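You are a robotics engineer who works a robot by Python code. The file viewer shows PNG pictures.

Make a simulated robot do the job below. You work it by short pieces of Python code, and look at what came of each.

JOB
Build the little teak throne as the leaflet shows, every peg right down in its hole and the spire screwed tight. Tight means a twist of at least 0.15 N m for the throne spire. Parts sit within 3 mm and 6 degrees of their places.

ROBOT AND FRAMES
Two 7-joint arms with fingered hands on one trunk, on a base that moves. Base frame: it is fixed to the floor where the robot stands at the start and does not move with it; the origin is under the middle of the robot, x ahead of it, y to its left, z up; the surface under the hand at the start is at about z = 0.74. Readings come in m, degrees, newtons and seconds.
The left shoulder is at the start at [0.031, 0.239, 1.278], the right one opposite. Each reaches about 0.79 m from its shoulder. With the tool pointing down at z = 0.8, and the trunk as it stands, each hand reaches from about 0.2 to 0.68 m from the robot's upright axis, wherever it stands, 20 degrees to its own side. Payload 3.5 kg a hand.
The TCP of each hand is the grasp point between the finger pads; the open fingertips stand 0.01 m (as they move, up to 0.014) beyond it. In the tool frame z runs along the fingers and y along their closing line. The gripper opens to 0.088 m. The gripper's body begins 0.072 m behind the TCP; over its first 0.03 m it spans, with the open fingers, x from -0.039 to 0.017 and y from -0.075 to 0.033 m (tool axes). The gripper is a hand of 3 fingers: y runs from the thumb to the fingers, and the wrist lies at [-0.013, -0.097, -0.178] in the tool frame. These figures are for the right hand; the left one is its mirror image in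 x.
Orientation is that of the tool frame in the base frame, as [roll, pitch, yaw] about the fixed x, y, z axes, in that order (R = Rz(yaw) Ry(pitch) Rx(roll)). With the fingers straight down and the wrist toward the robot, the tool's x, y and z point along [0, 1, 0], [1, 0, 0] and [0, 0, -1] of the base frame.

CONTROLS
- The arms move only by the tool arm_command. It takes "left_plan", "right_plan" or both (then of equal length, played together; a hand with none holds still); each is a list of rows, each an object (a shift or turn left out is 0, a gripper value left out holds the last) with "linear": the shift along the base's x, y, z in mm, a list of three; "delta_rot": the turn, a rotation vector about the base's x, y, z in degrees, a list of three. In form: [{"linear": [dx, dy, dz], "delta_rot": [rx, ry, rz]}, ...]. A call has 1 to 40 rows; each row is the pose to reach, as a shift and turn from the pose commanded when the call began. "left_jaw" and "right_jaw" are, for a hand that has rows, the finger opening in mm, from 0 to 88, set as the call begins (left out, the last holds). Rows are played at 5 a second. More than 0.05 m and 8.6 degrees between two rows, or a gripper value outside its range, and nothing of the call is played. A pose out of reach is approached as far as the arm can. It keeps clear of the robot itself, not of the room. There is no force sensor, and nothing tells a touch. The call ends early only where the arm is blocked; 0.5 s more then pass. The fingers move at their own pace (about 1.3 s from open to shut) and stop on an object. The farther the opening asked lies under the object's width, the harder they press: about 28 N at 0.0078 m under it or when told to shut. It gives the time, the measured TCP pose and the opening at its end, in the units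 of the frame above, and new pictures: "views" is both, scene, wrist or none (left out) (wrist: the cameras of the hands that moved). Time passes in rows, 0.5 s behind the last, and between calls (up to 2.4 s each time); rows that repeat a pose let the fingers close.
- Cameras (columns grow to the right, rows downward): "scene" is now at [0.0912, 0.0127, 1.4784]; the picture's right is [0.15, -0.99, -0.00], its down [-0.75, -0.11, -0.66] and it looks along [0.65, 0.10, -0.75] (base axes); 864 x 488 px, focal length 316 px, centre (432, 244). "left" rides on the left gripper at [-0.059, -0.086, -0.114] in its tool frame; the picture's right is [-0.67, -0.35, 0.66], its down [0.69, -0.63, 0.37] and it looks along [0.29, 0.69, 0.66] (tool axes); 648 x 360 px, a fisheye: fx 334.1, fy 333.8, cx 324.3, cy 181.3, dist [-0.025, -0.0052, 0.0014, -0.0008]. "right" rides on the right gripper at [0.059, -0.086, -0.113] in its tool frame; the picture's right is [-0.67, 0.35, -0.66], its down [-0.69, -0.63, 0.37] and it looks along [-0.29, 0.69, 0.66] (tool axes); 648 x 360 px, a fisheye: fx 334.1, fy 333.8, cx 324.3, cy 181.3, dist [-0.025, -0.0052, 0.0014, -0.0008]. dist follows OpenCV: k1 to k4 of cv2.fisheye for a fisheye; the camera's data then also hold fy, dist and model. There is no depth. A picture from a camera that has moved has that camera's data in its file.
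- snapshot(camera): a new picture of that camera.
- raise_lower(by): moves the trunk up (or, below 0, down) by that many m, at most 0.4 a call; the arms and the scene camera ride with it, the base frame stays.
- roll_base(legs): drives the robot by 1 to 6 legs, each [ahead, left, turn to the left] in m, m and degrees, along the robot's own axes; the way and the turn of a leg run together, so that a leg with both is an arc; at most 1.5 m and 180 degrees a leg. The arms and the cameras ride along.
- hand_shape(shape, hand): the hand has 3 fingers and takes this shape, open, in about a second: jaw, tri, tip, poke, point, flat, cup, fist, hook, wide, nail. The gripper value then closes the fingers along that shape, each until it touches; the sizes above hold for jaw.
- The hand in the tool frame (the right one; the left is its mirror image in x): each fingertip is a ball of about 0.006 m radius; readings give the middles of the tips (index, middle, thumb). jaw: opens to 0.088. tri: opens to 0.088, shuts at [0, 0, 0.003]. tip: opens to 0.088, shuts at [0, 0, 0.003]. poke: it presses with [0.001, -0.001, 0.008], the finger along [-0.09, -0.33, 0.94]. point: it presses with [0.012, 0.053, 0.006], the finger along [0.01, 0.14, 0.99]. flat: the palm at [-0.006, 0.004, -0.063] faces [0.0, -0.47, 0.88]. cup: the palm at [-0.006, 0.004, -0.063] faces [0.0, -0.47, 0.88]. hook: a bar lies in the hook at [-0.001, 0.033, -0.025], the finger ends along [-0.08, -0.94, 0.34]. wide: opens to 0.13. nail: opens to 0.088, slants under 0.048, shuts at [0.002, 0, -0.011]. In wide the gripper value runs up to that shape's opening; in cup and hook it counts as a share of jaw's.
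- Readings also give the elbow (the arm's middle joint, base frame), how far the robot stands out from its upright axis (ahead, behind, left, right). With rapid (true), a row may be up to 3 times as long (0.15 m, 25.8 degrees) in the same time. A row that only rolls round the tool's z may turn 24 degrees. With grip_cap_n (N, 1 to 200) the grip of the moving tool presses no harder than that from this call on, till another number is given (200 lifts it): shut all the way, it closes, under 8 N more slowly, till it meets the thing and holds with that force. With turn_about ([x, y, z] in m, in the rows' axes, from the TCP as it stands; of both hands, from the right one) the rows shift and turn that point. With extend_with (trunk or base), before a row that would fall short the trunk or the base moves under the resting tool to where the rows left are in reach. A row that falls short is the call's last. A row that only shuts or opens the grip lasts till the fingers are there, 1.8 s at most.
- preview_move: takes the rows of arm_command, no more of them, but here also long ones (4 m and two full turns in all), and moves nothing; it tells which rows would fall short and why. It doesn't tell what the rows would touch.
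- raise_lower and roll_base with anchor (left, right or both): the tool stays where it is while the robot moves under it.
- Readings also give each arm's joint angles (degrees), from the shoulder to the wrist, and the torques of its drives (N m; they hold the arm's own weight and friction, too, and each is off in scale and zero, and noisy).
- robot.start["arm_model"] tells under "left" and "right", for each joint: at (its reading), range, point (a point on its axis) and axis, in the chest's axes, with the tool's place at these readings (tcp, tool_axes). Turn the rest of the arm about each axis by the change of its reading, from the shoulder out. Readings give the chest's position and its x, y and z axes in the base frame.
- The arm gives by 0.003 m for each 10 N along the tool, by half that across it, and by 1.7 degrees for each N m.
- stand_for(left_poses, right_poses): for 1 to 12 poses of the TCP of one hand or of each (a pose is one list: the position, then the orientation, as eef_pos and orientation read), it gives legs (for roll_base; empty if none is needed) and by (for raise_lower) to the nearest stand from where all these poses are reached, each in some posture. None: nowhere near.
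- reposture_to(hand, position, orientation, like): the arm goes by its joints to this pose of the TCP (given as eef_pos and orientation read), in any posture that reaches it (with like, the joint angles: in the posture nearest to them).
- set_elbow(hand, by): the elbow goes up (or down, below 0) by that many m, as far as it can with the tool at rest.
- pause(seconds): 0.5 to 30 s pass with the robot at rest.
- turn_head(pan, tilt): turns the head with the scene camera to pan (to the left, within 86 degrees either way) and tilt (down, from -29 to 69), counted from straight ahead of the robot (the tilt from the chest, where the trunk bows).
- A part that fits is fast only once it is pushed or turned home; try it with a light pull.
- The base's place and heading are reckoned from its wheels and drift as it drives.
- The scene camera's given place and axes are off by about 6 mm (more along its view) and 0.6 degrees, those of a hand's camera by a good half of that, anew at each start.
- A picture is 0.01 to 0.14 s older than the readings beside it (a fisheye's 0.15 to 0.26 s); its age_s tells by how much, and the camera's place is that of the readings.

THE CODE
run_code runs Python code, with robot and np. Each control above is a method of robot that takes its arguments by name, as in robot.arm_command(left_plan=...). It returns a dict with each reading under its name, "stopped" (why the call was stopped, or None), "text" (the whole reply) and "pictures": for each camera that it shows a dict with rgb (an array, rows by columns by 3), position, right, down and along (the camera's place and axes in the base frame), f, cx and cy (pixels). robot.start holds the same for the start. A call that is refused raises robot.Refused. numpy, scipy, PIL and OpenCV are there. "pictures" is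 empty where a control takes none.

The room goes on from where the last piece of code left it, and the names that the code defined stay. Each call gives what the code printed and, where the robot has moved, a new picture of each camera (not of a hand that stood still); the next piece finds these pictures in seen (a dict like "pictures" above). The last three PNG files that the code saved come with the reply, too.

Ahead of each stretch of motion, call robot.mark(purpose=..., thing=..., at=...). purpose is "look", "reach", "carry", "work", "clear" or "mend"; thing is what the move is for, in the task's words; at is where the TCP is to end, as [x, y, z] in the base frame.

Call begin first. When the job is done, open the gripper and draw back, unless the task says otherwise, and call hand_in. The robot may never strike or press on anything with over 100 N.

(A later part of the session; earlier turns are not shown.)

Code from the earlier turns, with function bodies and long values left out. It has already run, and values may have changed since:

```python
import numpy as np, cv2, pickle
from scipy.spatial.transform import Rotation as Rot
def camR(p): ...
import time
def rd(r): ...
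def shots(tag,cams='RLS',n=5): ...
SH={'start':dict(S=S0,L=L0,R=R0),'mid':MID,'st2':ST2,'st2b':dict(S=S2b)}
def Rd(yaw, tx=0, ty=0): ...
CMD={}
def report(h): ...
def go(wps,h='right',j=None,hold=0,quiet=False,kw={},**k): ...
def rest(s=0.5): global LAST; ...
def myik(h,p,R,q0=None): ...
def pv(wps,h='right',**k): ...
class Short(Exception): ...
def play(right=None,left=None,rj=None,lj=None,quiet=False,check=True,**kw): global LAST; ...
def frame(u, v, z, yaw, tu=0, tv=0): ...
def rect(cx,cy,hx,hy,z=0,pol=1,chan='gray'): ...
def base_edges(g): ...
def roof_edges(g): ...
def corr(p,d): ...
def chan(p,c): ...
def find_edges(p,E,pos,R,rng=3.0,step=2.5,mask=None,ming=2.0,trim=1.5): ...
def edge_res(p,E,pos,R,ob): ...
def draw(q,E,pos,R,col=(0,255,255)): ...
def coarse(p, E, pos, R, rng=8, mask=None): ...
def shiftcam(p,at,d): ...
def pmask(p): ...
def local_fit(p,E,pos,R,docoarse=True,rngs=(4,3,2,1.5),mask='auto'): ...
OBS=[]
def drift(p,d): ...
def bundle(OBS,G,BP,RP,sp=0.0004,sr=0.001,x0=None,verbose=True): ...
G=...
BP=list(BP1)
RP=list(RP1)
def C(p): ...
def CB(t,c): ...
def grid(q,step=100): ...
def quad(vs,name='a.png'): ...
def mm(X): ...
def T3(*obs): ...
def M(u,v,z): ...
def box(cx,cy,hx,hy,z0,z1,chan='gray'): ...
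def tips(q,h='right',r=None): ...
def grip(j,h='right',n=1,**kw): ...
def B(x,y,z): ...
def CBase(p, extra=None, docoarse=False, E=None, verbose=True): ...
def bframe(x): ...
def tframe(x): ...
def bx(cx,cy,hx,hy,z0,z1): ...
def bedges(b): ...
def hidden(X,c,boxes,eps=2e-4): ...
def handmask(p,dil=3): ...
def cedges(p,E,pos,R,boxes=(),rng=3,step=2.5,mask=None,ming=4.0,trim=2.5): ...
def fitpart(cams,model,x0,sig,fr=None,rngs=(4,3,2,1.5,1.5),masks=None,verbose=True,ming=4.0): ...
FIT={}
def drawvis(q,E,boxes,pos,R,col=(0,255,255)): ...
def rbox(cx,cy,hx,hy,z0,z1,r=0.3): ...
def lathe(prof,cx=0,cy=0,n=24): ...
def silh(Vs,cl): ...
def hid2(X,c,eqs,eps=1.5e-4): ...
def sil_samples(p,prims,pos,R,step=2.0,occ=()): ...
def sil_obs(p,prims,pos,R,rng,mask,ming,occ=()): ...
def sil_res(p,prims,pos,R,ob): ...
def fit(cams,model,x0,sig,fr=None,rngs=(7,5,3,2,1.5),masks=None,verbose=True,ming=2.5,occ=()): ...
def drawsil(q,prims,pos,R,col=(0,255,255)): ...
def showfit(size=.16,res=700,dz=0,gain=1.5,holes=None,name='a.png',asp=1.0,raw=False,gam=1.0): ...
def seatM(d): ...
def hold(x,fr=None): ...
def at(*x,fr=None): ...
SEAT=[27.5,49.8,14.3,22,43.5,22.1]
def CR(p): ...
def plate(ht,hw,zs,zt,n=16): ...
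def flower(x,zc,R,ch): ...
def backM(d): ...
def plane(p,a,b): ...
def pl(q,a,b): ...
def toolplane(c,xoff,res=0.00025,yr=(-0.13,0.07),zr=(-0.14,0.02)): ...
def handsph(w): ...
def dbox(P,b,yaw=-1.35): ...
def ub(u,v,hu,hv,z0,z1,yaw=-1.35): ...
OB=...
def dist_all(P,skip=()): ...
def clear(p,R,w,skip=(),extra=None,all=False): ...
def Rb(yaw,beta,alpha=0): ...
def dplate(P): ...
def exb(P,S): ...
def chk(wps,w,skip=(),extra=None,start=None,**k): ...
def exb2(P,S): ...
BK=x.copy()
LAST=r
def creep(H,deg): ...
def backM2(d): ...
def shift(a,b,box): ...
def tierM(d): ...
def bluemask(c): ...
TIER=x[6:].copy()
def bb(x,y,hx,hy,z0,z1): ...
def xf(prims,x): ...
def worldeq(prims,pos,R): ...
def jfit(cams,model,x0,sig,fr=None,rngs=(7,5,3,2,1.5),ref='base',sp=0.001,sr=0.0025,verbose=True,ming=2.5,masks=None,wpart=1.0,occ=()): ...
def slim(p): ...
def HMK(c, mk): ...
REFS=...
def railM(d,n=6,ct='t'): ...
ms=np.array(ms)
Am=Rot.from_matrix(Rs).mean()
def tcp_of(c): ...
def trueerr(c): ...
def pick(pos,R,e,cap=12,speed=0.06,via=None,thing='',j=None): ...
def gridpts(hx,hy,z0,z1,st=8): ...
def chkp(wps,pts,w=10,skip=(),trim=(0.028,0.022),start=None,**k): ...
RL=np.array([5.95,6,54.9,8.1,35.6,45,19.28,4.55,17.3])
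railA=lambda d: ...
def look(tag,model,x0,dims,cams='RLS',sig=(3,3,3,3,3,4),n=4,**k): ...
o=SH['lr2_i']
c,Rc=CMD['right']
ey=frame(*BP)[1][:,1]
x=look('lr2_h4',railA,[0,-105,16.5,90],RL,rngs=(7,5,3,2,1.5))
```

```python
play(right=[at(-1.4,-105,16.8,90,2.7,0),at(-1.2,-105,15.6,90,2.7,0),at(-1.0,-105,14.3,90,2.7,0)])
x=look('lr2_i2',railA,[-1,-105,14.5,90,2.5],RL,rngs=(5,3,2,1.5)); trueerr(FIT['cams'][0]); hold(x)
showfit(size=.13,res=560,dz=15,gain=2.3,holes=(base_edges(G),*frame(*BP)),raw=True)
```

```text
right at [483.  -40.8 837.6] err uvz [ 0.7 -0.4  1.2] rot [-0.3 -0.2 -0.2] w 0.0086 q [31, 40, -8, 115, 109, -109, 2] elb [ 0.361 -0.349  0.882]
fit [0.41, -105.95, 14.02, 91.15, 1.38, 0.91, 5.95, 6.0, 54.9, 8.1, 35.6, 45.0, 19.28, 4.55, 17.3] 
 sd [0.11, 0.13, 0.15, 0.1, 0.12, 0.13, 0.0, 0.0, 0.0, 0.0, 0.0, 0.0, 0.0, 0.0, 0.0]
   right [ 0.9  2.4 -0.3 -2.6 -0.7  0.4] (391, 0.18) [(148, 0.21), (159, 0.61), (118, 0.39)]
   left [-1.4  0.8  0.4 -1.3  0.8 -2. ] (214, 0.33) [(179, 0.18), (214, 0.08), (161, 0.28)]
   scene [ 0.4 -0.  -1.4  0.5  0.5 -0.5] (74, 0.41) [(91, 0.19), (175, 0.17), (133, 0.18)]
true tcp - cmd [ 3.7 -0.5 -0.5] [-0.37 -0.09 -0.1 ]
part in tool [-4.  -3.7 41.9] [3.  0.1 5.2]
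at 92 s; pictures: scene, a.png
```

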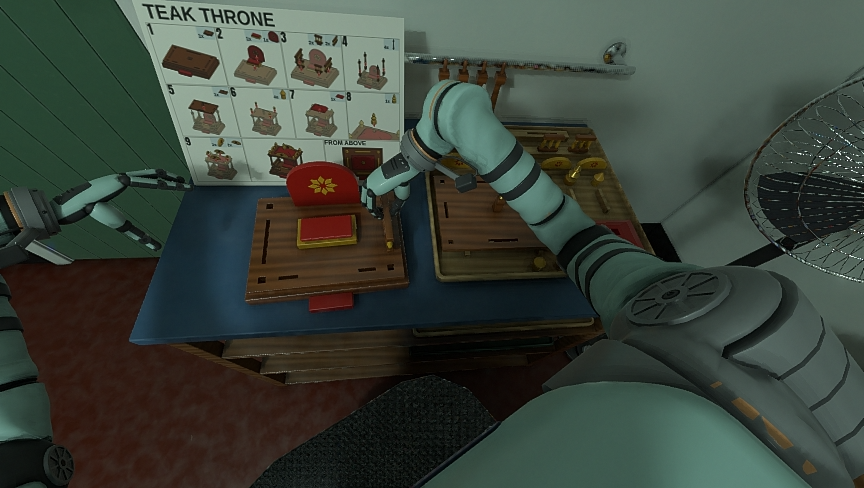

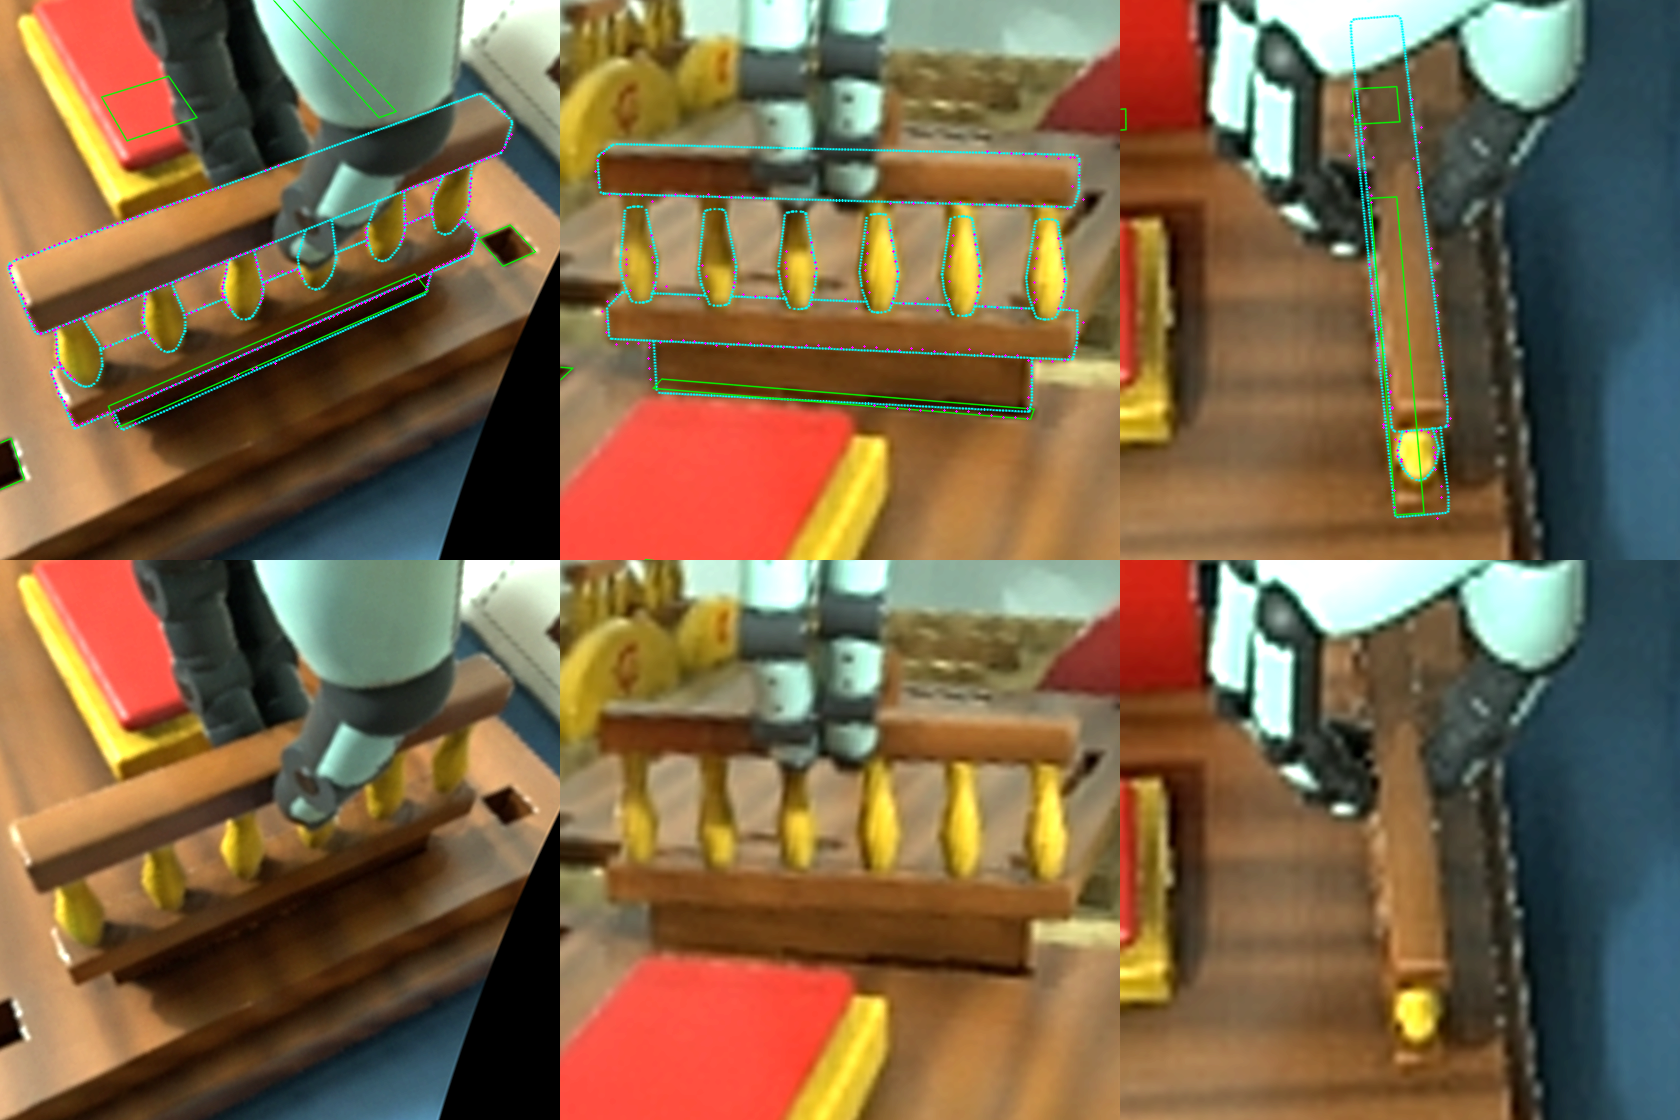

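```python
play(right=[at(0.2,-105.0,14.2,90.2,1.6,0),at(0.2,-104.7,14.0,89.8,1.6,0),at(0.1,-104.7,13.0,89.8,1.4,0),at(0,-104.8,11.5,89.8,0.8,0),at(0,-104.8,10,89.8,0.3,0)])
x=look('lr2_i3',railA,[0,-105,11,90,0.5],RL,rngs=(7,5,3,2,1.5)); trueerr(FIT['cams'][0]); hold(x)
showfit(size=.13,res=560,dz=15,gain=2.3,holes=(base_edges(G),*frame(*BP)))
```

```text
right at [482.5 -40.4 834.3] err uvz [ 1.3 -0.5  2. ] rot [-0.1 -0.3 -0.1] w 0.0086 q [29, 37, -6, 116, 106, -109, 2] elb [ 0.351 -0.346  0.871]
fit [-0.07, -105.74, 9.97, 90.11, 0.75, 0.88, 5.95, 6.0, 54.9, 8.1, 35.6, 45.0, 19.28, 4.55, 17.3] 
 sd [0.11, 0.13, 0.15, 0.1, 0.12, 0.14, 0.0, 0.0, 0.0, 0.0, 0.0, 0.0, 0.0, 0.0, 0.0]
   right [ 0.8  2.3  0.8 -1.4  0.   1.4] (363, 0.18) [(152, 0.19), (158, 0.98), (121, 0.33)]
   left [-1.4  0.8  0.3 -1.2  0.7 -2. ] (201, 0.24) [(180, 0.17), (214, 0.06), (160, 0.32)]
   scene [ 0.2 -0.  -0.8  0.4  0.3 -0.7] (69, 0.45) [(90, 0.21), (176, 0.17), (133, 0.17)]
true tcp - cmd [ 3.8 -1.1 -0.3] [-0.38 -0.22 -0.17]
part in tool [-3.9 -4.6 41.9] [3.9 0.6 5. ]
at 94 s; pictures: scene, right, a.png
```

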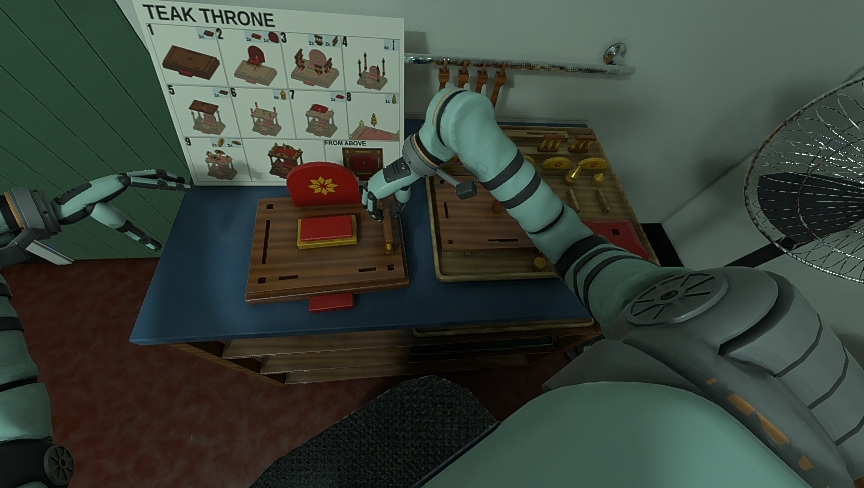

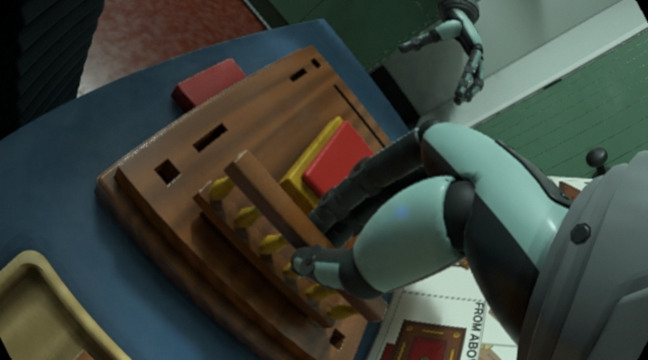

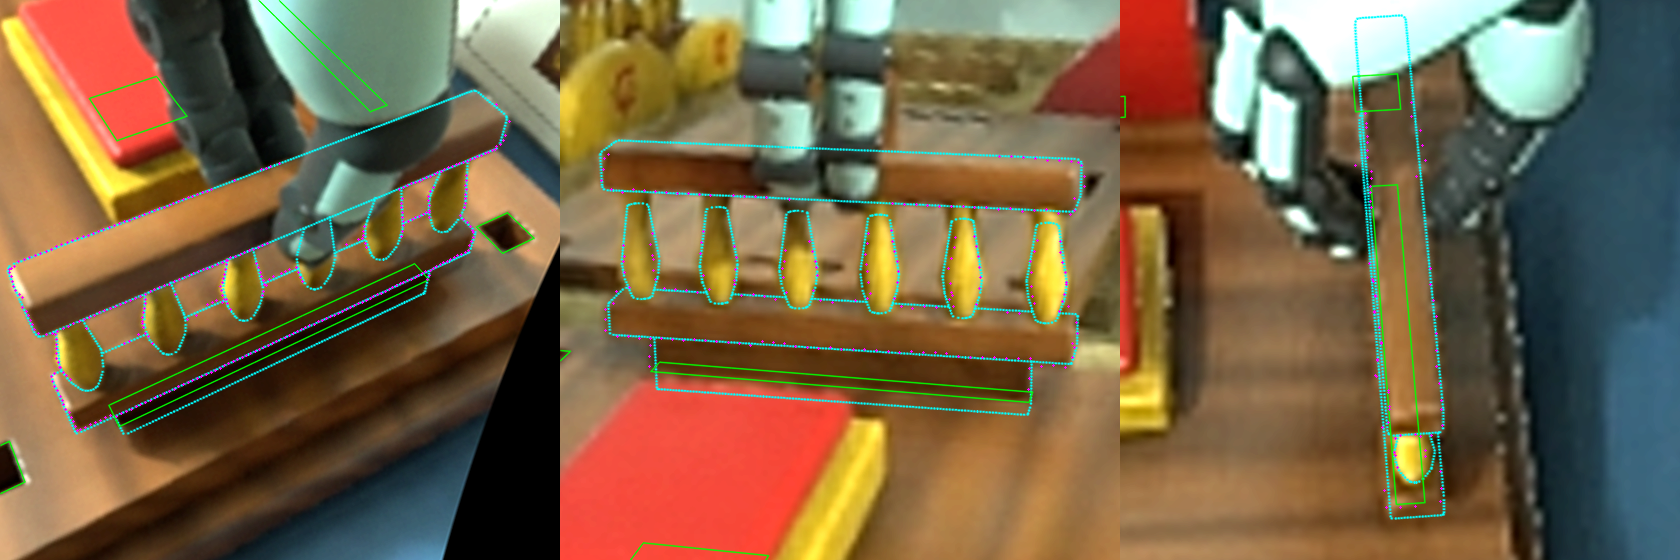

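```python
robot.mark(purpose="work",thing="long railing",at=at(0,-105,0,90)[0].tolist())
go([at(0,-105.4,-1.5,90)],speed=0.02,n=4)
x=look('lr2_d',railA,[0,-105,0,90],RL,rngs=(5,3,2,1.5))
showfit(size=.13,res=560,dz=15,gain=2.3)
```

```text
right at [482.2 -39.5 822.7] err uvz [1.4 0.7 1.9] rot [-0.4 -0.2 -0.1] w 0.0087 q [28, 36, -6, 116, 104, -108, -1] elb [ 0.342 -0.343  0.863]
fit [-0.08, -104.95, 0.73, 89.85, -0.03, 0.69, 5.95, 6.0, 54.9, 8.1, 35.6, 45.0, 19.28, 4.55, 17.3] 
 sd [0.11, 0.15, 0.17, 0.11, 0.12, 0.14, 0.0, 0.0, 0.0, 0.0, 0.0, 0.0, 0.0, 0.0, 0.0]
   right [ 0.3  3.   1.1 -1.   0.7  1.9] (333, 0.19) [(155, 0.19), (178, 0.93), (118, 0.35)]
   left [-1.5  0.8  0.2 -1.4  0.9 -2.3] (177, 0.37) [(151, 0.18), (213, 0.06), (160, 0.32)]
   scene [ 0.2 -0.  -0.5  0.5  0.1 -0.6] (78, 0.28) [(90, 0.2), (177, 0.16), (133, 0.19)]
at 96 s; pictures: scene, right, a.png
```

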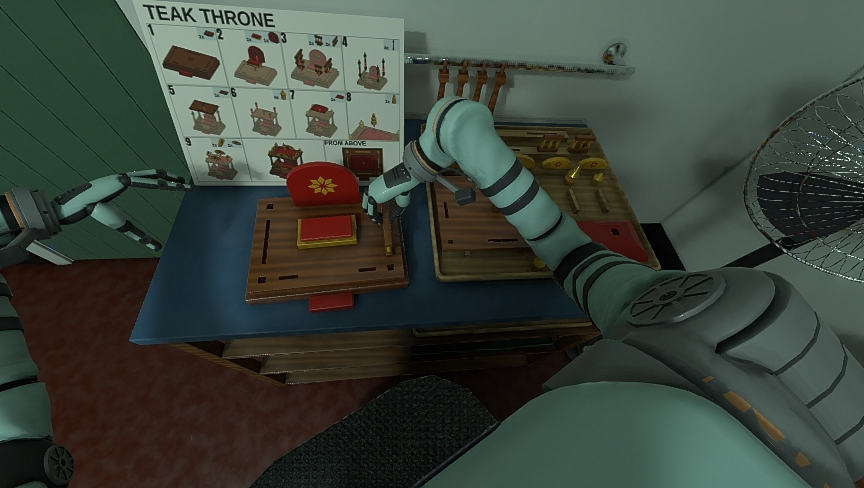

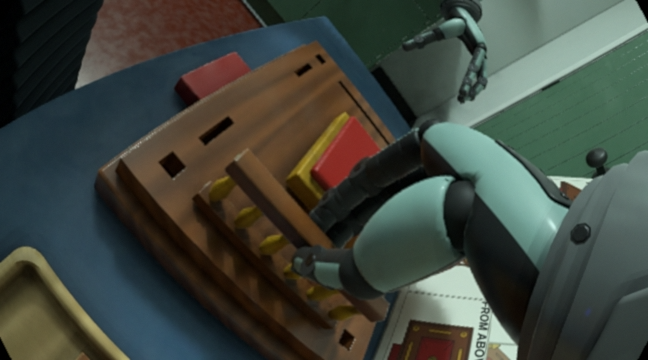

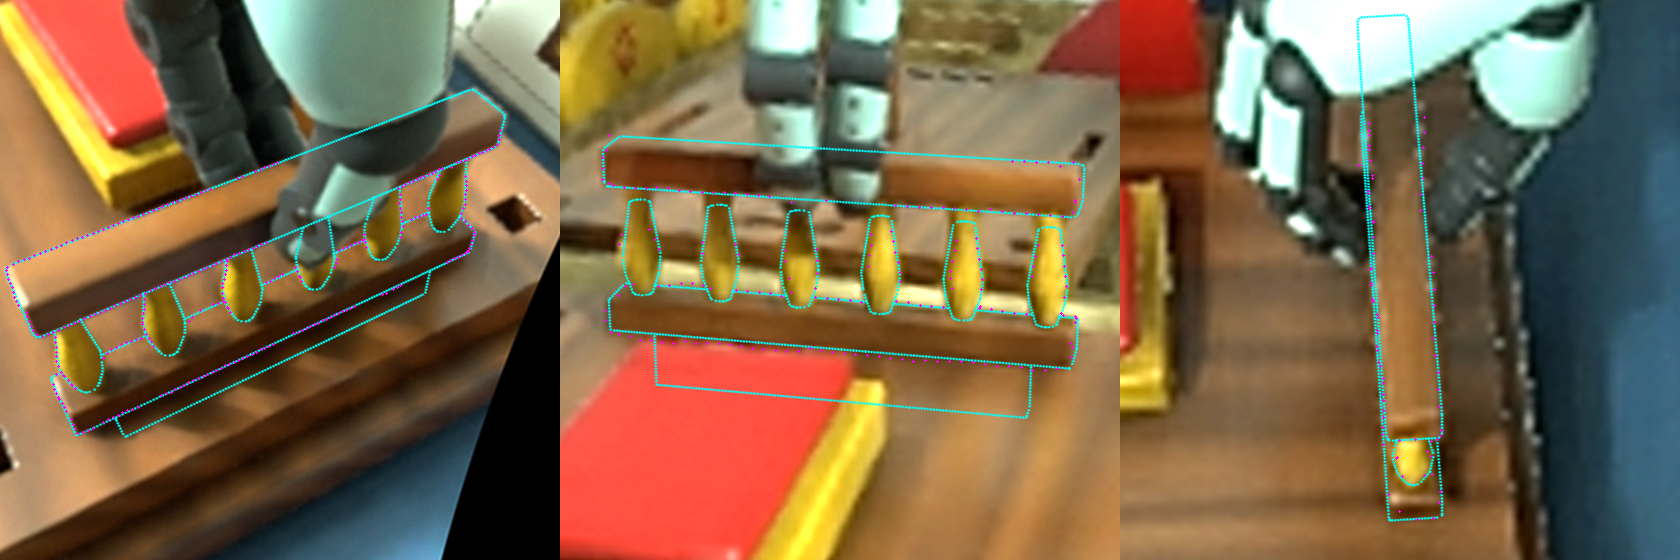

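```python
robot.mark(purpose="clear",thing="long railing",at=B(0,-105,80).tolist())
play(right=[(CMD['right'][0]+[0,0,0.001],CMD['right'][1])]*2,rj=26,check=False)
# more observations for the bundle
def hole_obs(p,E,Fr,occ):
    q=C(p); mk=HMK(q,handmask(q,2)); ob,res=local_fit(q,E,*Fr,docoarse=False,mask=mk)
    if ob is None: return None
    A=np.array([e[0] for e in E]);Bq=np.array([e[1] for e in E]); i=ob[:,0].astype(int); X=(A[i]+ob[:,1:2]*(Bq[i]-A[i]))@Fr[1].T+Fr[0]+[0,0,5e-4]
    return ob[(np.abs(res)<1.0)&~hid2(X,q['position'],occ)]
Fb=frame(*BP); occ=worldeq([(rbox(5,0,30,52,0,24),0),(rbox(75,0,8,63,0,130),0),(rbox(0,-105,10,58,0,70)[:,[0,1,2]],0),(rbox(0,-105,58,10,0,70),0)],*Fb)
occ_seat=worldeq([(rbox(5,0,32,54,0,46),0)],*Fb)
OBS2=list(OBS)
for t,oc in [('seat_h',occ_seat),('seat_in2',occ_seat),('prof',occ_seat),('back_h',occ[:2]),('back_i4',occ[:2]),('lr2_h',[occ[0],occ[1],occ[3]]),('lr2_h4',[occ[0],occ[1],occ[3]]),('lr2_d',[occ[0],occ[1],occ[3]])]:
    ob=hole_obs(SH[t]['R'],base_edges(G),Fb,oc); print(t,len(ob)); OBS2.append((t,'R','base',ob))
for t in ('seat_up','seat_pre','lr2_pre','back_up2'):
    ob=hole_obs(SH[t]['R'],roof_edges(G),frame(*RP),[])
    if ob is not None: print(t,len(ob)); OBS2.append((t,'R','roof',ob))
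t0=time.time(); G2,BP2,RP2,CAL2,CAMS2=bundle(OBS2,G,BP,RP,sp=0.0007,sr=0.0013); print(time.time()-t0)
```

```text
right at [483.1 -40.4 821.5] err uvz [ 2.4 -0.1 -0.3] rot [-0.5 -0.1 -0.1] w 0.0132 q [28, 36, -6, 116, 104, -108, -1] elb [ 0.341 -0.344  0.867]
seat_h 264
seat_in2 260
prof 226
back_h 56
back_i4 89
lr2_h 149
lr2_h4 139
lr2_d 122
seat_up 91
seat_pre 88
lr2_pre 50
back_up2 29
cost 990.6792339870708 5232
{'px': np.float64(75.07), 'py': np.float64(104.87), 'ph': np.float64(5.9), 'cx': np.float64(5.02), 'ch': np.float64(12.41), 'bx': np.float64(75.0), 'bw': np.float64(3.41), 'bl': np.float64(40.46), 'sx': np.float64(-0.08), 'sy': np.float64(104.86), 'sl': np.float64(45.39), 'sw': np.float64(3.31), 'fx': np.float64(-74.99), 'fy': np.float64(63.91), 'fl': np.float64(15.49), 'rpx': np.float64(74.96), 'rpy': np.float64(104.77), 'rph': np.float64(4.73), 'rfx': np.float64(75.15), 'rw': np.float64(3.46), 'rfl': np.float64(30.21), 'rsy': np.float64(104.74), 'rsl': np.float64(20.32)}
base [0.4789 0.0636 0.7798 2.7274] [0.0003 0.0003 0.0005 0.0467] roof [ 0.5343 -0.2684  0.7688 -1.3934 -0.6447  0.0453]
R [-2.3 -1.6 -3.3 -7.1  5.3 -2.3] [0.4 0.4 0.4 0.7 0.6 0.7]
L [-0.8 -0.1 -5.8  3.7  3.3  3.5] [0.6 0.5 0.5 0.8 1.  0.8]
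S [ 2.8  0.8 -1.1  4.8 -0.9 -6.4] [0.9 0.9 0.8 1.2 1.3 1. ]
drift [  0.2  -0.  -13.2   1.2  -1.1  -5.8   0.1  -0.4  -5.8   0.4   1.7 -16.2] bias [-0.36 -0.13 -0.18]
('back_h', 'R') [ 2.4 -2.5 -5.6 -0.2 -0.3 -0.1]
('back_i4', 'R') [-0.2 -0.4  0.3 -0.3  0.1  0.8]
('back_up2', 'R') [-0.4 -0.6 -0.3  0.2 -0.6  0.6]
('low2', 'L') [ 0.7 -0.8 -0.4  0.2  0.2 -0.9]
('low2', 'R') [-1.3 -0.4  0.3  1.  -0.4 -0.9]
('low2', 'S') [ 0.2 -0.1 -0.1 -0.5  0.   0.5]
('lr2_d', 'R') [ 0.2  1.2  1.1 -0.4 -0.6  0.5]
('lr2_h', 'R') [ 0.7  0.3  1.7 -0.6 -1.  -0.9]
('lr2_h4', 'R') [ 0.1  0.6  1.6 -0.7 -0.5  0.4]
('lr2_pre', 'R') [-0.3 -0.4  1.6  0.3  0.8  0.5]
('mid', 'L') [ 0.2  0.1  0.  -0.7  0.4 -0.3]
('mid', 'R') [ 0.5 -0.4 -0.4 -0.5  0.3  0.2]
('mid', 'S') [ 0.  -0.1 -0.1  0.2 -0.6  0.6]
('prof', 'R') [-0.5  0.2  1.8  1.1  0.5  1.2]
('seat_h', 'R') [-0.7  0.2  0.7  2.6 -2.7  2.8]
('seat_in2', 'R') [-1.7  0.7  0.7  0.8  1.1  0. ]
('seat_pre', 'R') [ 0.6  0.1 -2.  -1.2  0.5  1.3]
('seat_up', 'R') [-0.3 -0.8 -1.2 -0.3  0.  -0.7]
('st2', 'L') [-0.4  0.1 -0.5  0.5 -0.   0.1]
('st2', 'R') [-0.4  0.3  0.9 -0.6  0.8 -1.1]
('st2b', 'S') [-0.3  0.2  0.6 -0.2 -0.2 -0.4]
('start', 'L') [-0.6  0.   0.2  2.   1.2 -2.1]
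('start', 'R') [ 0.4  0.4 -0.5  0.2  0.5 -0.7]
('start', 'S') [ 0.1 -0.3 -0.1  0.3  0.5 -0.6]
('w1', 'L') [-0.4  1.   0.8 -0.4 -0.3  0.3]
('w2', 'L') [ 0.2 -0.2 -0.1 -0.8 -0.6  1.5]
('w2', 'R') [-0.1  1.3  0.5 -0.5  0.1 -3.4]
('w3', 'L') [ 0.3 -0.2 -0.2 -0.6 -0.8  1.7]
('w3', 'R') [ 1.   0.1 -1.1 -1.3  1.5 -0.8]
('w3', 'S') [ 0.1  0.2 -0.3  0.3  0.4 -0.2]
21.663659811019897
at 97 s; pictures: scene, right
```

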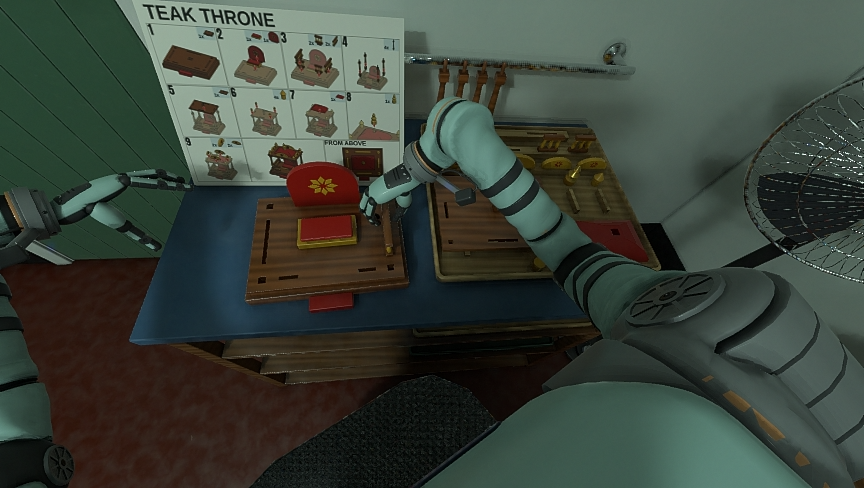

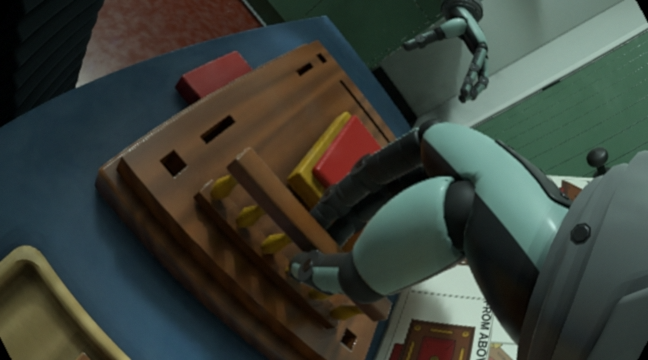

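```python
G2,BP2,RP2,CAL,CAMS=bundle([o_ for o_ in OBS2 if o_[0]!='back_h'],G,BP,RP,sp=0.0008,sr=0.0013,verbose=False)
BP=list(BP2);RP=list(RP2); print(BP,RP,{k:(v*1000).round(1) for k,v in CAL.items()})
G.update(py=.1049,sy=.1049,ph=.0059,bw=.0034,sw=.00335,fl=.01545,rph=.0047,rpy=.1049,rsy=.1049,rw=.00345)
BIAS={'right':-0.36,'left':-0.13,'scene':-0.18}
_edge_res=edge_res
def edge_res(p,E,pos,R,ob): return _edge_res(p,E,pos,R,ob)-BIAS.get(p.get('cam'),0)
def slim(p): return {k:v for k,v in p.items() if k in('position','right','down','along','f','fy','cx','cy','dist','model','cam')}
mc=corr(dict(position=ms.mean(0),right=Am.as_matrix()[0],down=Am.as_matrix()[1],along=Am.as_matrix()[2]),CAL['right']); MNT=(mc['position'],camR(mc))
cams=[CB(*k) for k in [('low2','R'),('w3','L'),('low2','L'),('w3','S'),('st2','R'),('mid','L'),('lr2_h4','R'),('lr2_d','R'),('seat_h','R'),('prof','R')]]
def tierM(d): return [(rbox(0,0,d[0],d[1],d[2],0,0.8),'b'),(rbox(0,0,d[3],d[4],d[5],d[2],0.8),'b')]
x=fit(cams,tierM,np.r_[np.zeros(6),TIER,-40],[0]*6+[3,3,5,3,3,3],masks=[bluemask(c)*handmask(c,2) for c in cams]); TIER=x[6:].copy()
FIT['cams']=FIT['cams'][6:8];FIT['obs']=FIT['obs'][6:8]; showfit(size=.34,res=750,dz=-10)
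p,R=CMD['right']; OB['railR']=bb(0,-105,55,6,0,45)
w=[(p+[0,0,0.025],R),(M(540,-110,868),Rd(70)),(M(660,-360,860),Rd(10)),(M(711,-438.5,838),Rd(-1.35))]
chk(w,24,skip=('railR',),rad=0.015)
robot.mark(purpose="reach",thing="short railing",at=M(712,-438.5,808).tolist())
go(w,speed=0.2,wspeed=38,rad=0.015); rest(); o=shots('sr1_pre','RLS')
```

```text
[np.float64(0.47871010654027313), np.float64(0.06272835297083763), np.float64(0.7785965228881304), np.float64(2.750040680256625)] [np.float64(0.5342348477087888), np.float64(-0.2690660977376117), np.float64(0.7676403860110688), np.float64(-1.3759452125261973), np.float64(-0.6494444173443596), np.float64(0.03760297308109407)] {'right': array([-3. , -0.3, -2.2, -6.7,  5.3, -2.5]), 'left': array([ 0.6,  0.3, -5.2,  3.6,  3.4,  3.2]), 'scene': array([ 3.6,  1.3,  0.1,  4.5, -1.2, -6.7])}
fit [0.0, 0.0, 0.0, 0.0, 0.0, 0.0, 95.38, 127.05, -17.64, 101.91, 134.8, -38.05] 
 sd [0.0, 0.0, 0.0, 0.0, 0.0, 0.0, 0.03, 0.03, 0.18, 0.04, 0.08, 0.12] [(231, 0.19), (226, 0.09), (104, 0.28), (250, 0.12), (257, 0.1), (310, 0.11), (164, 0.18), (168, 0.31), (406, 0.06), (250, 0.09)]
min clear 19.2 srail1 at [ 709.5 -436.1  838.7]
right at [ 711.4 -437.4  839.3] err uvz [0.4 1.1 1.3] rot [-0.5  0.1  0.1] w 0.0257 q [21, 53, 29, 78, 67, -90, 29] elb [ 0.338 -0.433  0.93 ]
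at 102 s; pictures: scene, right, a.png
```

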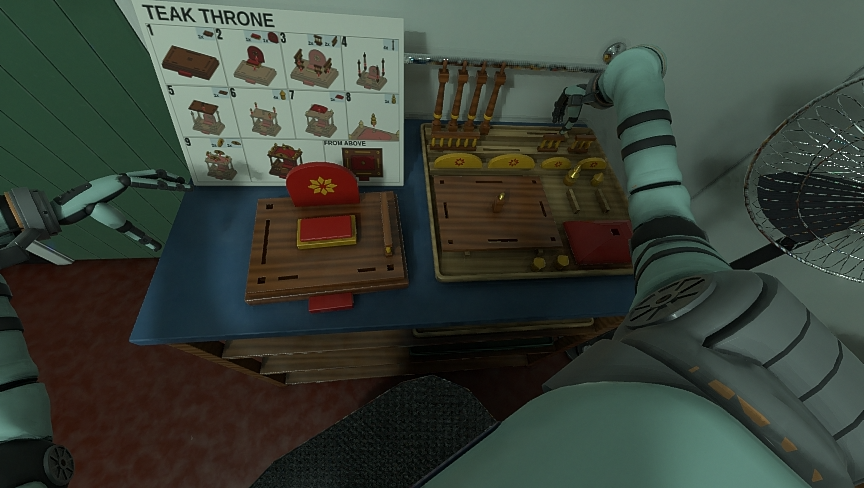

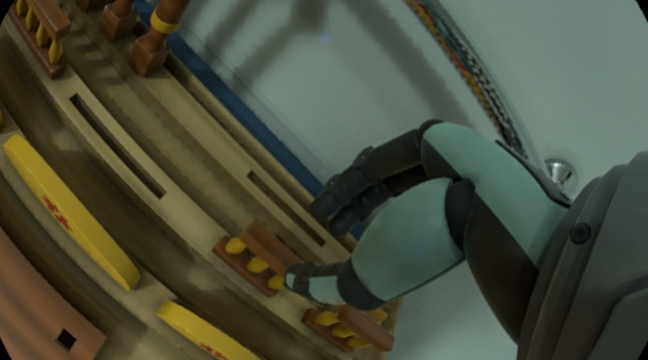

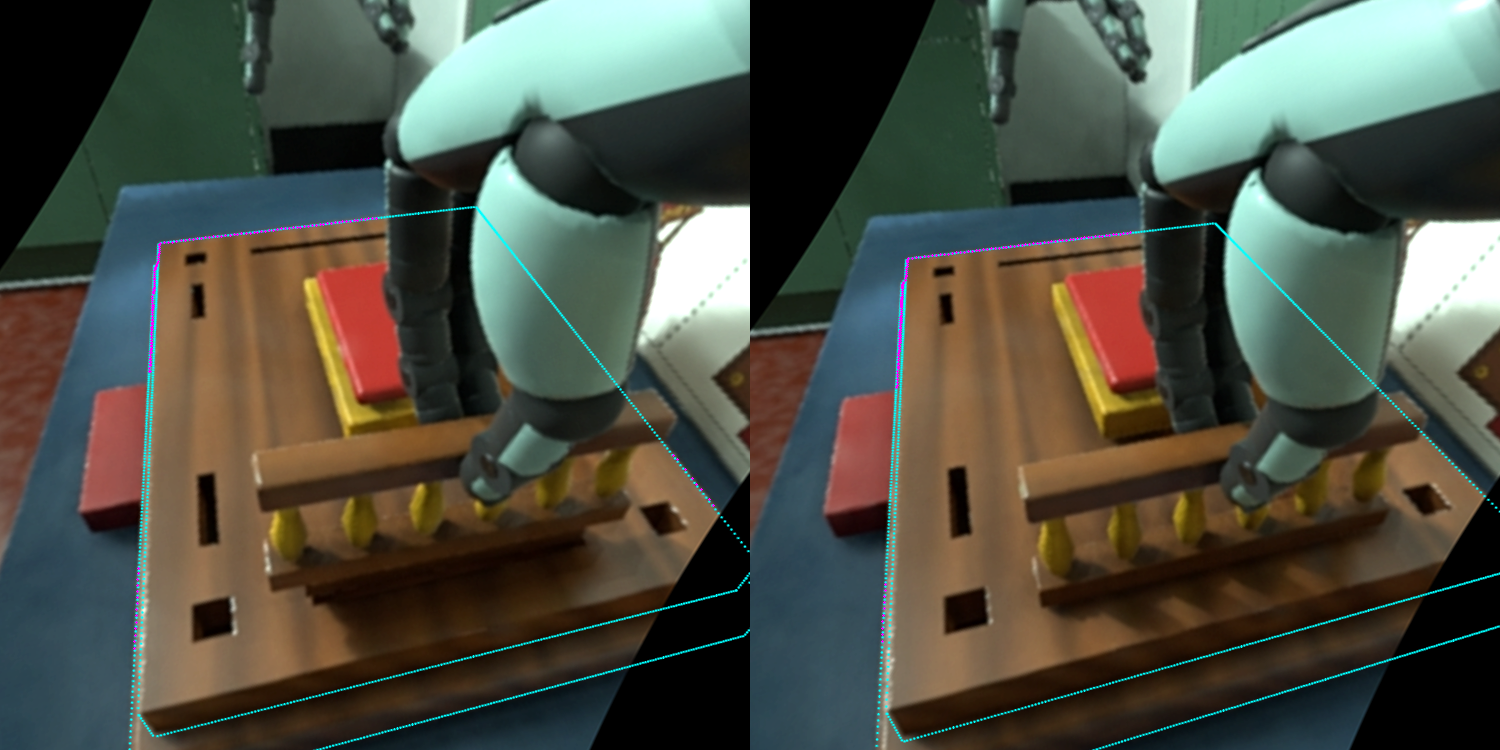

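```python
srM=lambda d: railM(d,3,'t')
RS=RL.copy(); RS[2]=25; RS[6]=18
cams=[C(o['R']),C(SH['w3']['R']),C(SH['back_pre']['R']),C(o['S']),C(SH['lr2_pre']['R'])]
x=jfit(cams,srM,np.r_[711,-439,763.5,-1.35,0,0,RS],[3,3,1,1,.3,2,0,0,1,0,0,0,1,0,0],fr=tframe,ref='roof',rngs=(5,3,2,1.5,1.5)); RS=x[6:].copy(); XS=x.copy()
e=trueerr(FIT['cams'][0])
FIT['cams']=FIT['cams'][:3]; showfit(size=.1,res=500,dz=24,gain=2.2)
# references
STATIC=[]
cams=[C(o['L']),C(o['S']),C(SH['prof']['R']),C(SH['lr2_d']['R'])]
xs=jfit(cams,seatM,np.r_[5,0,0,0,0,0,SEAT],[1,1,0,1,0,0]+[.5]*6,rngs=(3,2,1.5),verbose=False); print(xs.round(2))
xb=jfit([C(o['L']),C(o['S']),C(SH['back_i4']['R'])],backM,np.r_[75,0,0,0,0,0,BK[6:]],[1,1,0,1,0,1]+[.5,1,2,2,1,1],rngs=(5,3,2,1.5),verbose=False); print(xb.round(2))
def place(prims,x):
    R=Rot.from_euler('z',x[3],degrees=True).as_matrix()@Rot.from_euler('xy',x[4:6],degrees=True).as_matrix()
    return [(v[0]@R.T+np.array(x[:3])/1000,v[1]) for v in prims]
STATIC=place(seatM(xs[6:]),xs)+place(backM(xb[6:]),xb)+[(v[0],None) for v in place(railM(RL)[:2],[0,-105,0,90,0,0])]+[(rbox(0,-105,54,4.5,8,36),None)]
```

```text
fit [711.11, -440.69, 763.36, -1.5, -0.15, -0.75, 5.95, 6.0, 24.46, 8.1, 35.6, 45.0, 17.88, 4.55, 17.3] 
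 sd [0.32, 0.23, 0.42, 0.2, 0.18, 0.18, 0.0, 0.0, 0.1, 0.0, 0.0, 0.0, 0.09, 0.0, 0.0]
   right [ 0.4  0.7 -0.6 -0.7 -0.1  0.5] (168, 0.25) [(18, 0.21)]
   right [ 1.2  0.1 -0.7 -0.6  1.2 -0.6] (107, 0.23) [(118, 0.15)]
   right [ 0.6  0.  -0.8 -0.6  0.2 -1.1] (149, 0.23) []
   scene [-0.   0.  -0.3 -0.2  0.4 -1.1] (48, 0.26) [(82, 0.12)]
   right [ 0.1 -0.6  0.9  1.4  0.7  0.5] (85, 0.35) [(51, 0.19)]
true tcp - cmd [0.2 0.6 1. ] [-0.25  0.47  0.1 ]
Traceback (most recent call last):
  File "code76", line 11, in <module>
    xs=jfit(cams,seatM,np.r_[5,0,0,0,0,0,SEAT],[1,1,0,1,0,0]+[.5]*6,rngs=(3,2,1.5),verbose=False); print(xs.round(2))
ValueError: need at least one array to concatenate
at 102 s; pictures: a.png
```

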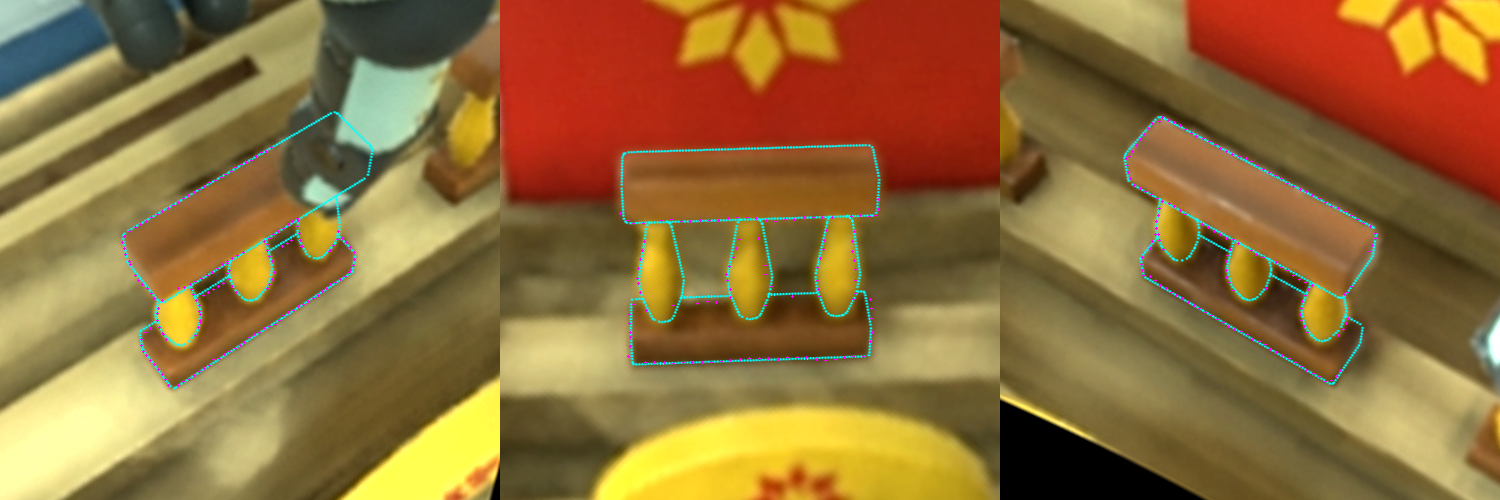

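```python
REFS['base']=lambda:[('holes',base_edges(G),frame(*BP),''),('prims',tierM(TIER),frame(*BP),'blue')]+([('prims',STATIC,frame(*BP),'')] if STATIC else [])
xs=jfit(cams,seatM,np.r_[5,0,0,0,0,0,SEAT],[1,1,0,1,0,0]+[.5]*6,rngs=(3,2,1.5),verbose=False); print(xs.round(2))
xb=jfit([C(o['L']),C(o['S']),C(SH['back_i4']['R'])],backM,np.r_[75,0,0,0,0,0,BK[6:]],[1,1,0,1,0,1]+[.5,1,2,2,1,1],rngs=(5,3,2,1.5),verbose=False); print(xb.round(2))
def place(prims,x):
    R=Rot.from_euler('z',x[3],degrees=True).as_matrix()@Rot.from_euler('xy',x[4:6],degrees=True).as_matrix()
    return [(v[0]@R.T+np.array(x[:3])/1000,v[1]) for v in prims]
STATIC=place(seatM(xs[6:]),xs)+place(backM(xb[6:]),xb)+[(rbox(0,-105,55,6,0,45),None)]
PP=np.array([[0,1,0],[1,0,0],[0,0,-1.]])
def grasp_pose(x,gp,rv=(3.5,0,2),fr=None,tip=(0,-1,3)):
    pos,R=(fr or tframe)(list(x[:4])+[0,0]); HR=Rot.from_rotvec(rv,degrees=True).as_matrix()@PP; Rt=R@HR.T
    return pos+R@np.array(gp)/1000-Rt@np.array(tip)/1000,Rt
Pg,Rg=grasp_pose(XS,(0,0,41.3))
pick(Pg,Rg,e,via=(Pg-e+[0,0,0.015],Rg),thing='short railing')
hold(XS,tframe); del OB['srail1']
p,R=CMD['right']; hv=at(-75,-64,24)
w=[(p+[0,0,0.03],R),(p+M(-25,0,68),R),(M(620,-200,880),R),(M(500,-10,880),hv[1]),at(-75,-64,46),hv]
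SRP=gridpts(6,25,-14,45)
print(chkp(w,SRP,rad=0.015)); pv(w,speed=0.18,rad=0.015); myik('right',*hv)
```

```text
[ 5.07 -0.06  0.    0.54  0.    0.   27.68 49.42 15.25 22.6  43.49 21.64]
[ 7.5320e+01 -2.3000e-01  0.0000e+00 -2.9000e-01  0.0000e+00 -1.0000e-02
  4.8400e+00  5.9320e+01  5.5160e+01  1.0442e+02  5.4620e+01  2.6930e+01]
right at [ 713.7 -440.9  808.9] err uvz [2.  0.4 2.1] rot [-0.1  0.2 -0.2] w 0.008 q [18, 50, 30, 78, 63, -81, 22] elb [ 0.325 -0.433  0.915]
[[0.0048, 0.008, 0.0026], [-0.0095, 0.0082, 0.0032], [-0.0009, -0.0122, 0.0017]]
part in tool [ 0.7 -3.2 43.3] [ 2.8 -0.2  2. ]
hand (np.float64(23.8), 'back', array([504.8, -18.7, 879.9])) part (np.float64(-2.7), 'railR', array([504.8, -18.7, 879.9]))
-2.7
21 every row is in reach
[  70.   49.  -72.  139.   90. -143.  170.] 0.0058 2.7 elbow [ 0.468 -0.277  1.013] wrist [ 0.315 -0.034  1.019]
at 104 s; pictures: scene, right
```

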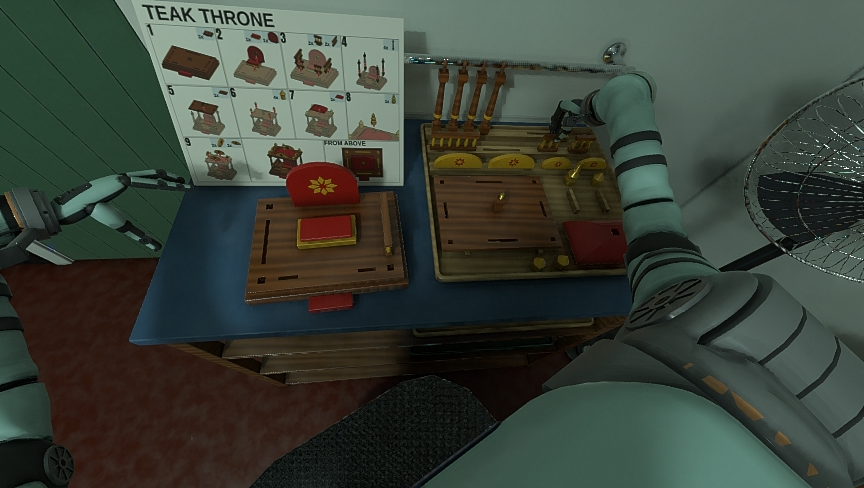

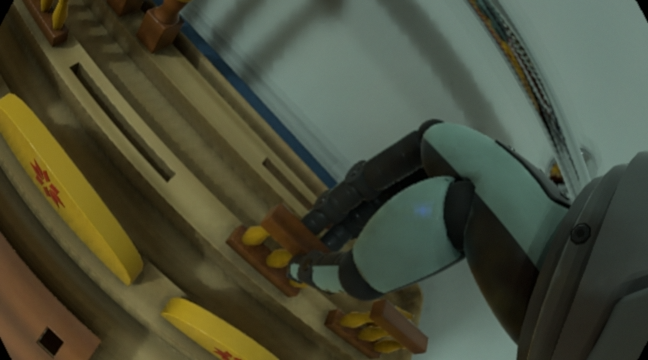

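```python
w=[(p+[0,0,0.03],R),(p+M(-25,0,70),R),(M(630,-200,892),R),(M(540,5,896),hv[1]),at(-70,-60,62),at(-75,-64,42),hv]
c=chkp(w,SRP,rad=0.015)
if c>4 and pv(w,speed=0.18,rad=0.015):
    robot.mark(purpose="carry",thing="short railing",at=at(-75,-64,0)[0].tolist())
    go(w,speed=0.18,rad=0.015)
    srA=lambda d: railM(d,3,'a')+[(rbox(0,0,3,15,-14.3,0.01),'a',lambda X: X[:,2]<-2)]
    x=look('sr1_h',srA,[-75,-64,24],RS,rngs=(9,6,4,3,2,1.5)); hold(x); trueerr(FIT['cams'][0])
    showfit(size=.11,res=560,dz=12,gain=2.2,holes=(base_edges(G),*frame(*BP)),raw=True)
```

```text
hand (np.float64(1.6), 'back', array([542.4,  -3.2, 895.7])) part (np.float64(1.2), 'back', array([551.2, -20.6, 895.5]))
at 104 s; pictures: none, as the robot has not moved
```

```python
w=[(p+[0,0,0.03],R),(p+M(-25,0,70),R),(M(600,-200,893),R),(M(490,-15,895),hv[1]),at(-72,-62,66),at(-75,-64,42),hv]
c=chkp(w,SRP,rad=0.015)
srA=lambda d: railM(d,3,'a')+[(rbox(0,0,3,15,-14.3,0.01),'a',lambda X: X[:,2]<-2)]
if c>4 and pv(w,speed=0.18,rad=0.015):
    robot.mark(purpose="carry",thing="short railing",at=at(-75,-64,0)[0].tolist())
    go(w,speed=0.18,rad=0.015)
    x=look('sr1_h',srA,[-75,-64,24],RS,rngs=(9,6,4,3,2,1.5)); hold(x); trueerr(FIT['cams'][0])
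    showfit(size=.11,res=560,dz=12,gain=2.2,holes=(base_edges(G),*frame(*BP)),raw=True)
```

```text
hand (np.float64(26.0), 'railR', array([408.1,  -5.5, 846. ])) part (np.float64(9.9), 'railR', array([455.6,  -9.9, 891.9]))
21 right hand would fall short: row 19, 20, 21 (row 19: joint 7 at its end (1 is at the shoulder); short by 0.015 m and 0.0 degrees; another posture of the arm reaches the last pose; with extend_with the robot looks for a place from which the rows are in reach)
at 104 s; pictures: scene
```

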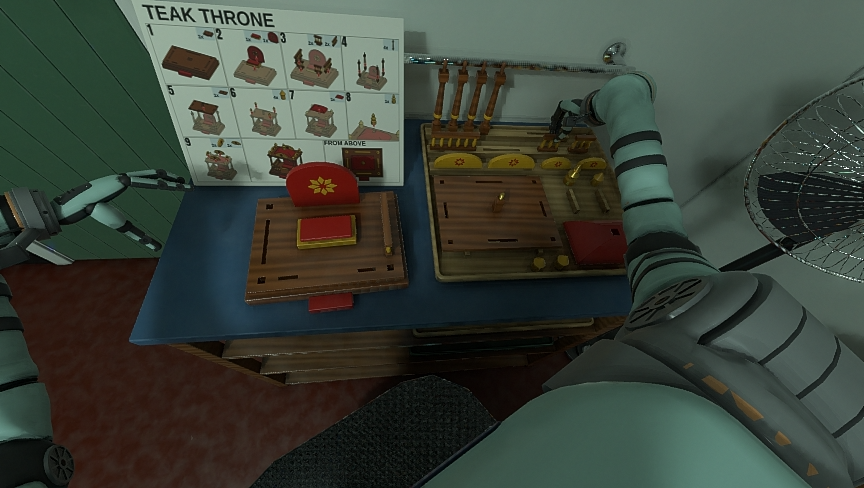

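```python
robot.mark(purpose="carry",thing="short railing",at=at(-75,-64,0)[0].tolist())
go([(p+[0,0,0.03],R),(p+M(-25,0,70),R),(M(650,-330,888),R)],speed=0.14,rad=0.015)
def trunk(by,anchor='both'):
    global LAST
    r=robot.raise_lower(by=by,anchor=anchor); LAST=r; print(r['stopped'],r['chest position'],r['trunk travel left (down, up)']); report('right'); report('left')
trunk(0.07)
w=[(M(590,-180,893),R),(M(490,-15,895),hv[1]),at(-72,-62,66),at(-75,-64,42),hv]
c=chkp(w,SRP,rad=0.015,trim=(0,0.022))
if c>4 and pv(w,speed=0.18,rad=0.015):
    go(w,speed=0.18,rad=0.015)
    x=look('sr1_h',srA,[-75,-64,24],RS,rngs=(9,6,4,3,2,1.5)); hold(x); trueerr(FIT['cams'][0])
    showfit(size=.11,res=560,dz=12,gain=2.2,holes=(base_edges(G),*frame(*BP)),raw=True)
```

```text
right at [ 650.6 -328.5  889.2] err uvz [0.6 1.5 1.2] rot [-0.1  0.2 -0.2] w 0.0065 q [15, 51, 26, 110, 71, -107, 57] elb [ 0.317 -0.438  0.913]
None [0.0291, -0.0488, 1.1718] [-0.25, 0.204]
right at [ 652.1 -329.6  888.1] err uvz [2.1 0.4 0.1] rot [-0.1  0.2 -0.2] w 0.0061 q [12, 43, 18, 101, 57, -93, 47] elb [ 0.285 -0.423  0.958]
left at [486.  285.  842.9] err uvz [ 1.  -1.  -2.1] rot [-0.1  0.2 -0.3] w 0.0879 q [50, 12, 13, 46, 100, -99, -23] elb [0.152 0.302 0.975]
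hand (np.float64(26.0), 'railR', array([408.1,  -5.5, 846. ])) part (np.float64(9.9), 'railR', array([450.5,  -9.2, 891.5]))
16 every row is in reach
right at [408.9  -4.7 848.5] err uvz [0.9 0.7 2.5] rot [-0.3  0.1  0.2] w 0.0056 q [16, 13, -36, 126, 30, -134, 103] elb [ 0.232 -0.268  0.883]
fit [-74.56, -64.48, 22.81, 3.58, -0.61, -1.56, 5.95, 6.0, 24.46, 8.1, 35.6, 45.0, 17.88, 4.55, 17.3] 
 sd [0.15, 0.17, 0.25, 0.26, 0.22, 0.2, 0.0, 0.0, 0.0, 0.0, 0.0, 0.0, 0.0, 0.0, 0.0]
   right [-0.6  0.5  0.4  1.3 -0.6  1.9] (174, 0.41) [(180, 0.1), (196, 0.15), (711, 0.18)]
   left [-0.3  0.4  1.  -1.4 -1.  -1.7] (74, 0.29) [(134, 0.15), (166, 0.14), (405, 0.2)]
   scene [ 0.2 -0.2  0.   0.3  0.  -1.1]  [(48, 0.15), (125, 0.18), (205, 0.2)]
part in tool [ 0.2 -2.9 44.5] [ 1.2 -0.7 -1.6]
true tcp - cmd [0.6 0.1 0.6] [-0.08  0.26  0.07]
at 113 s; pictures: scene, right, a.png
```

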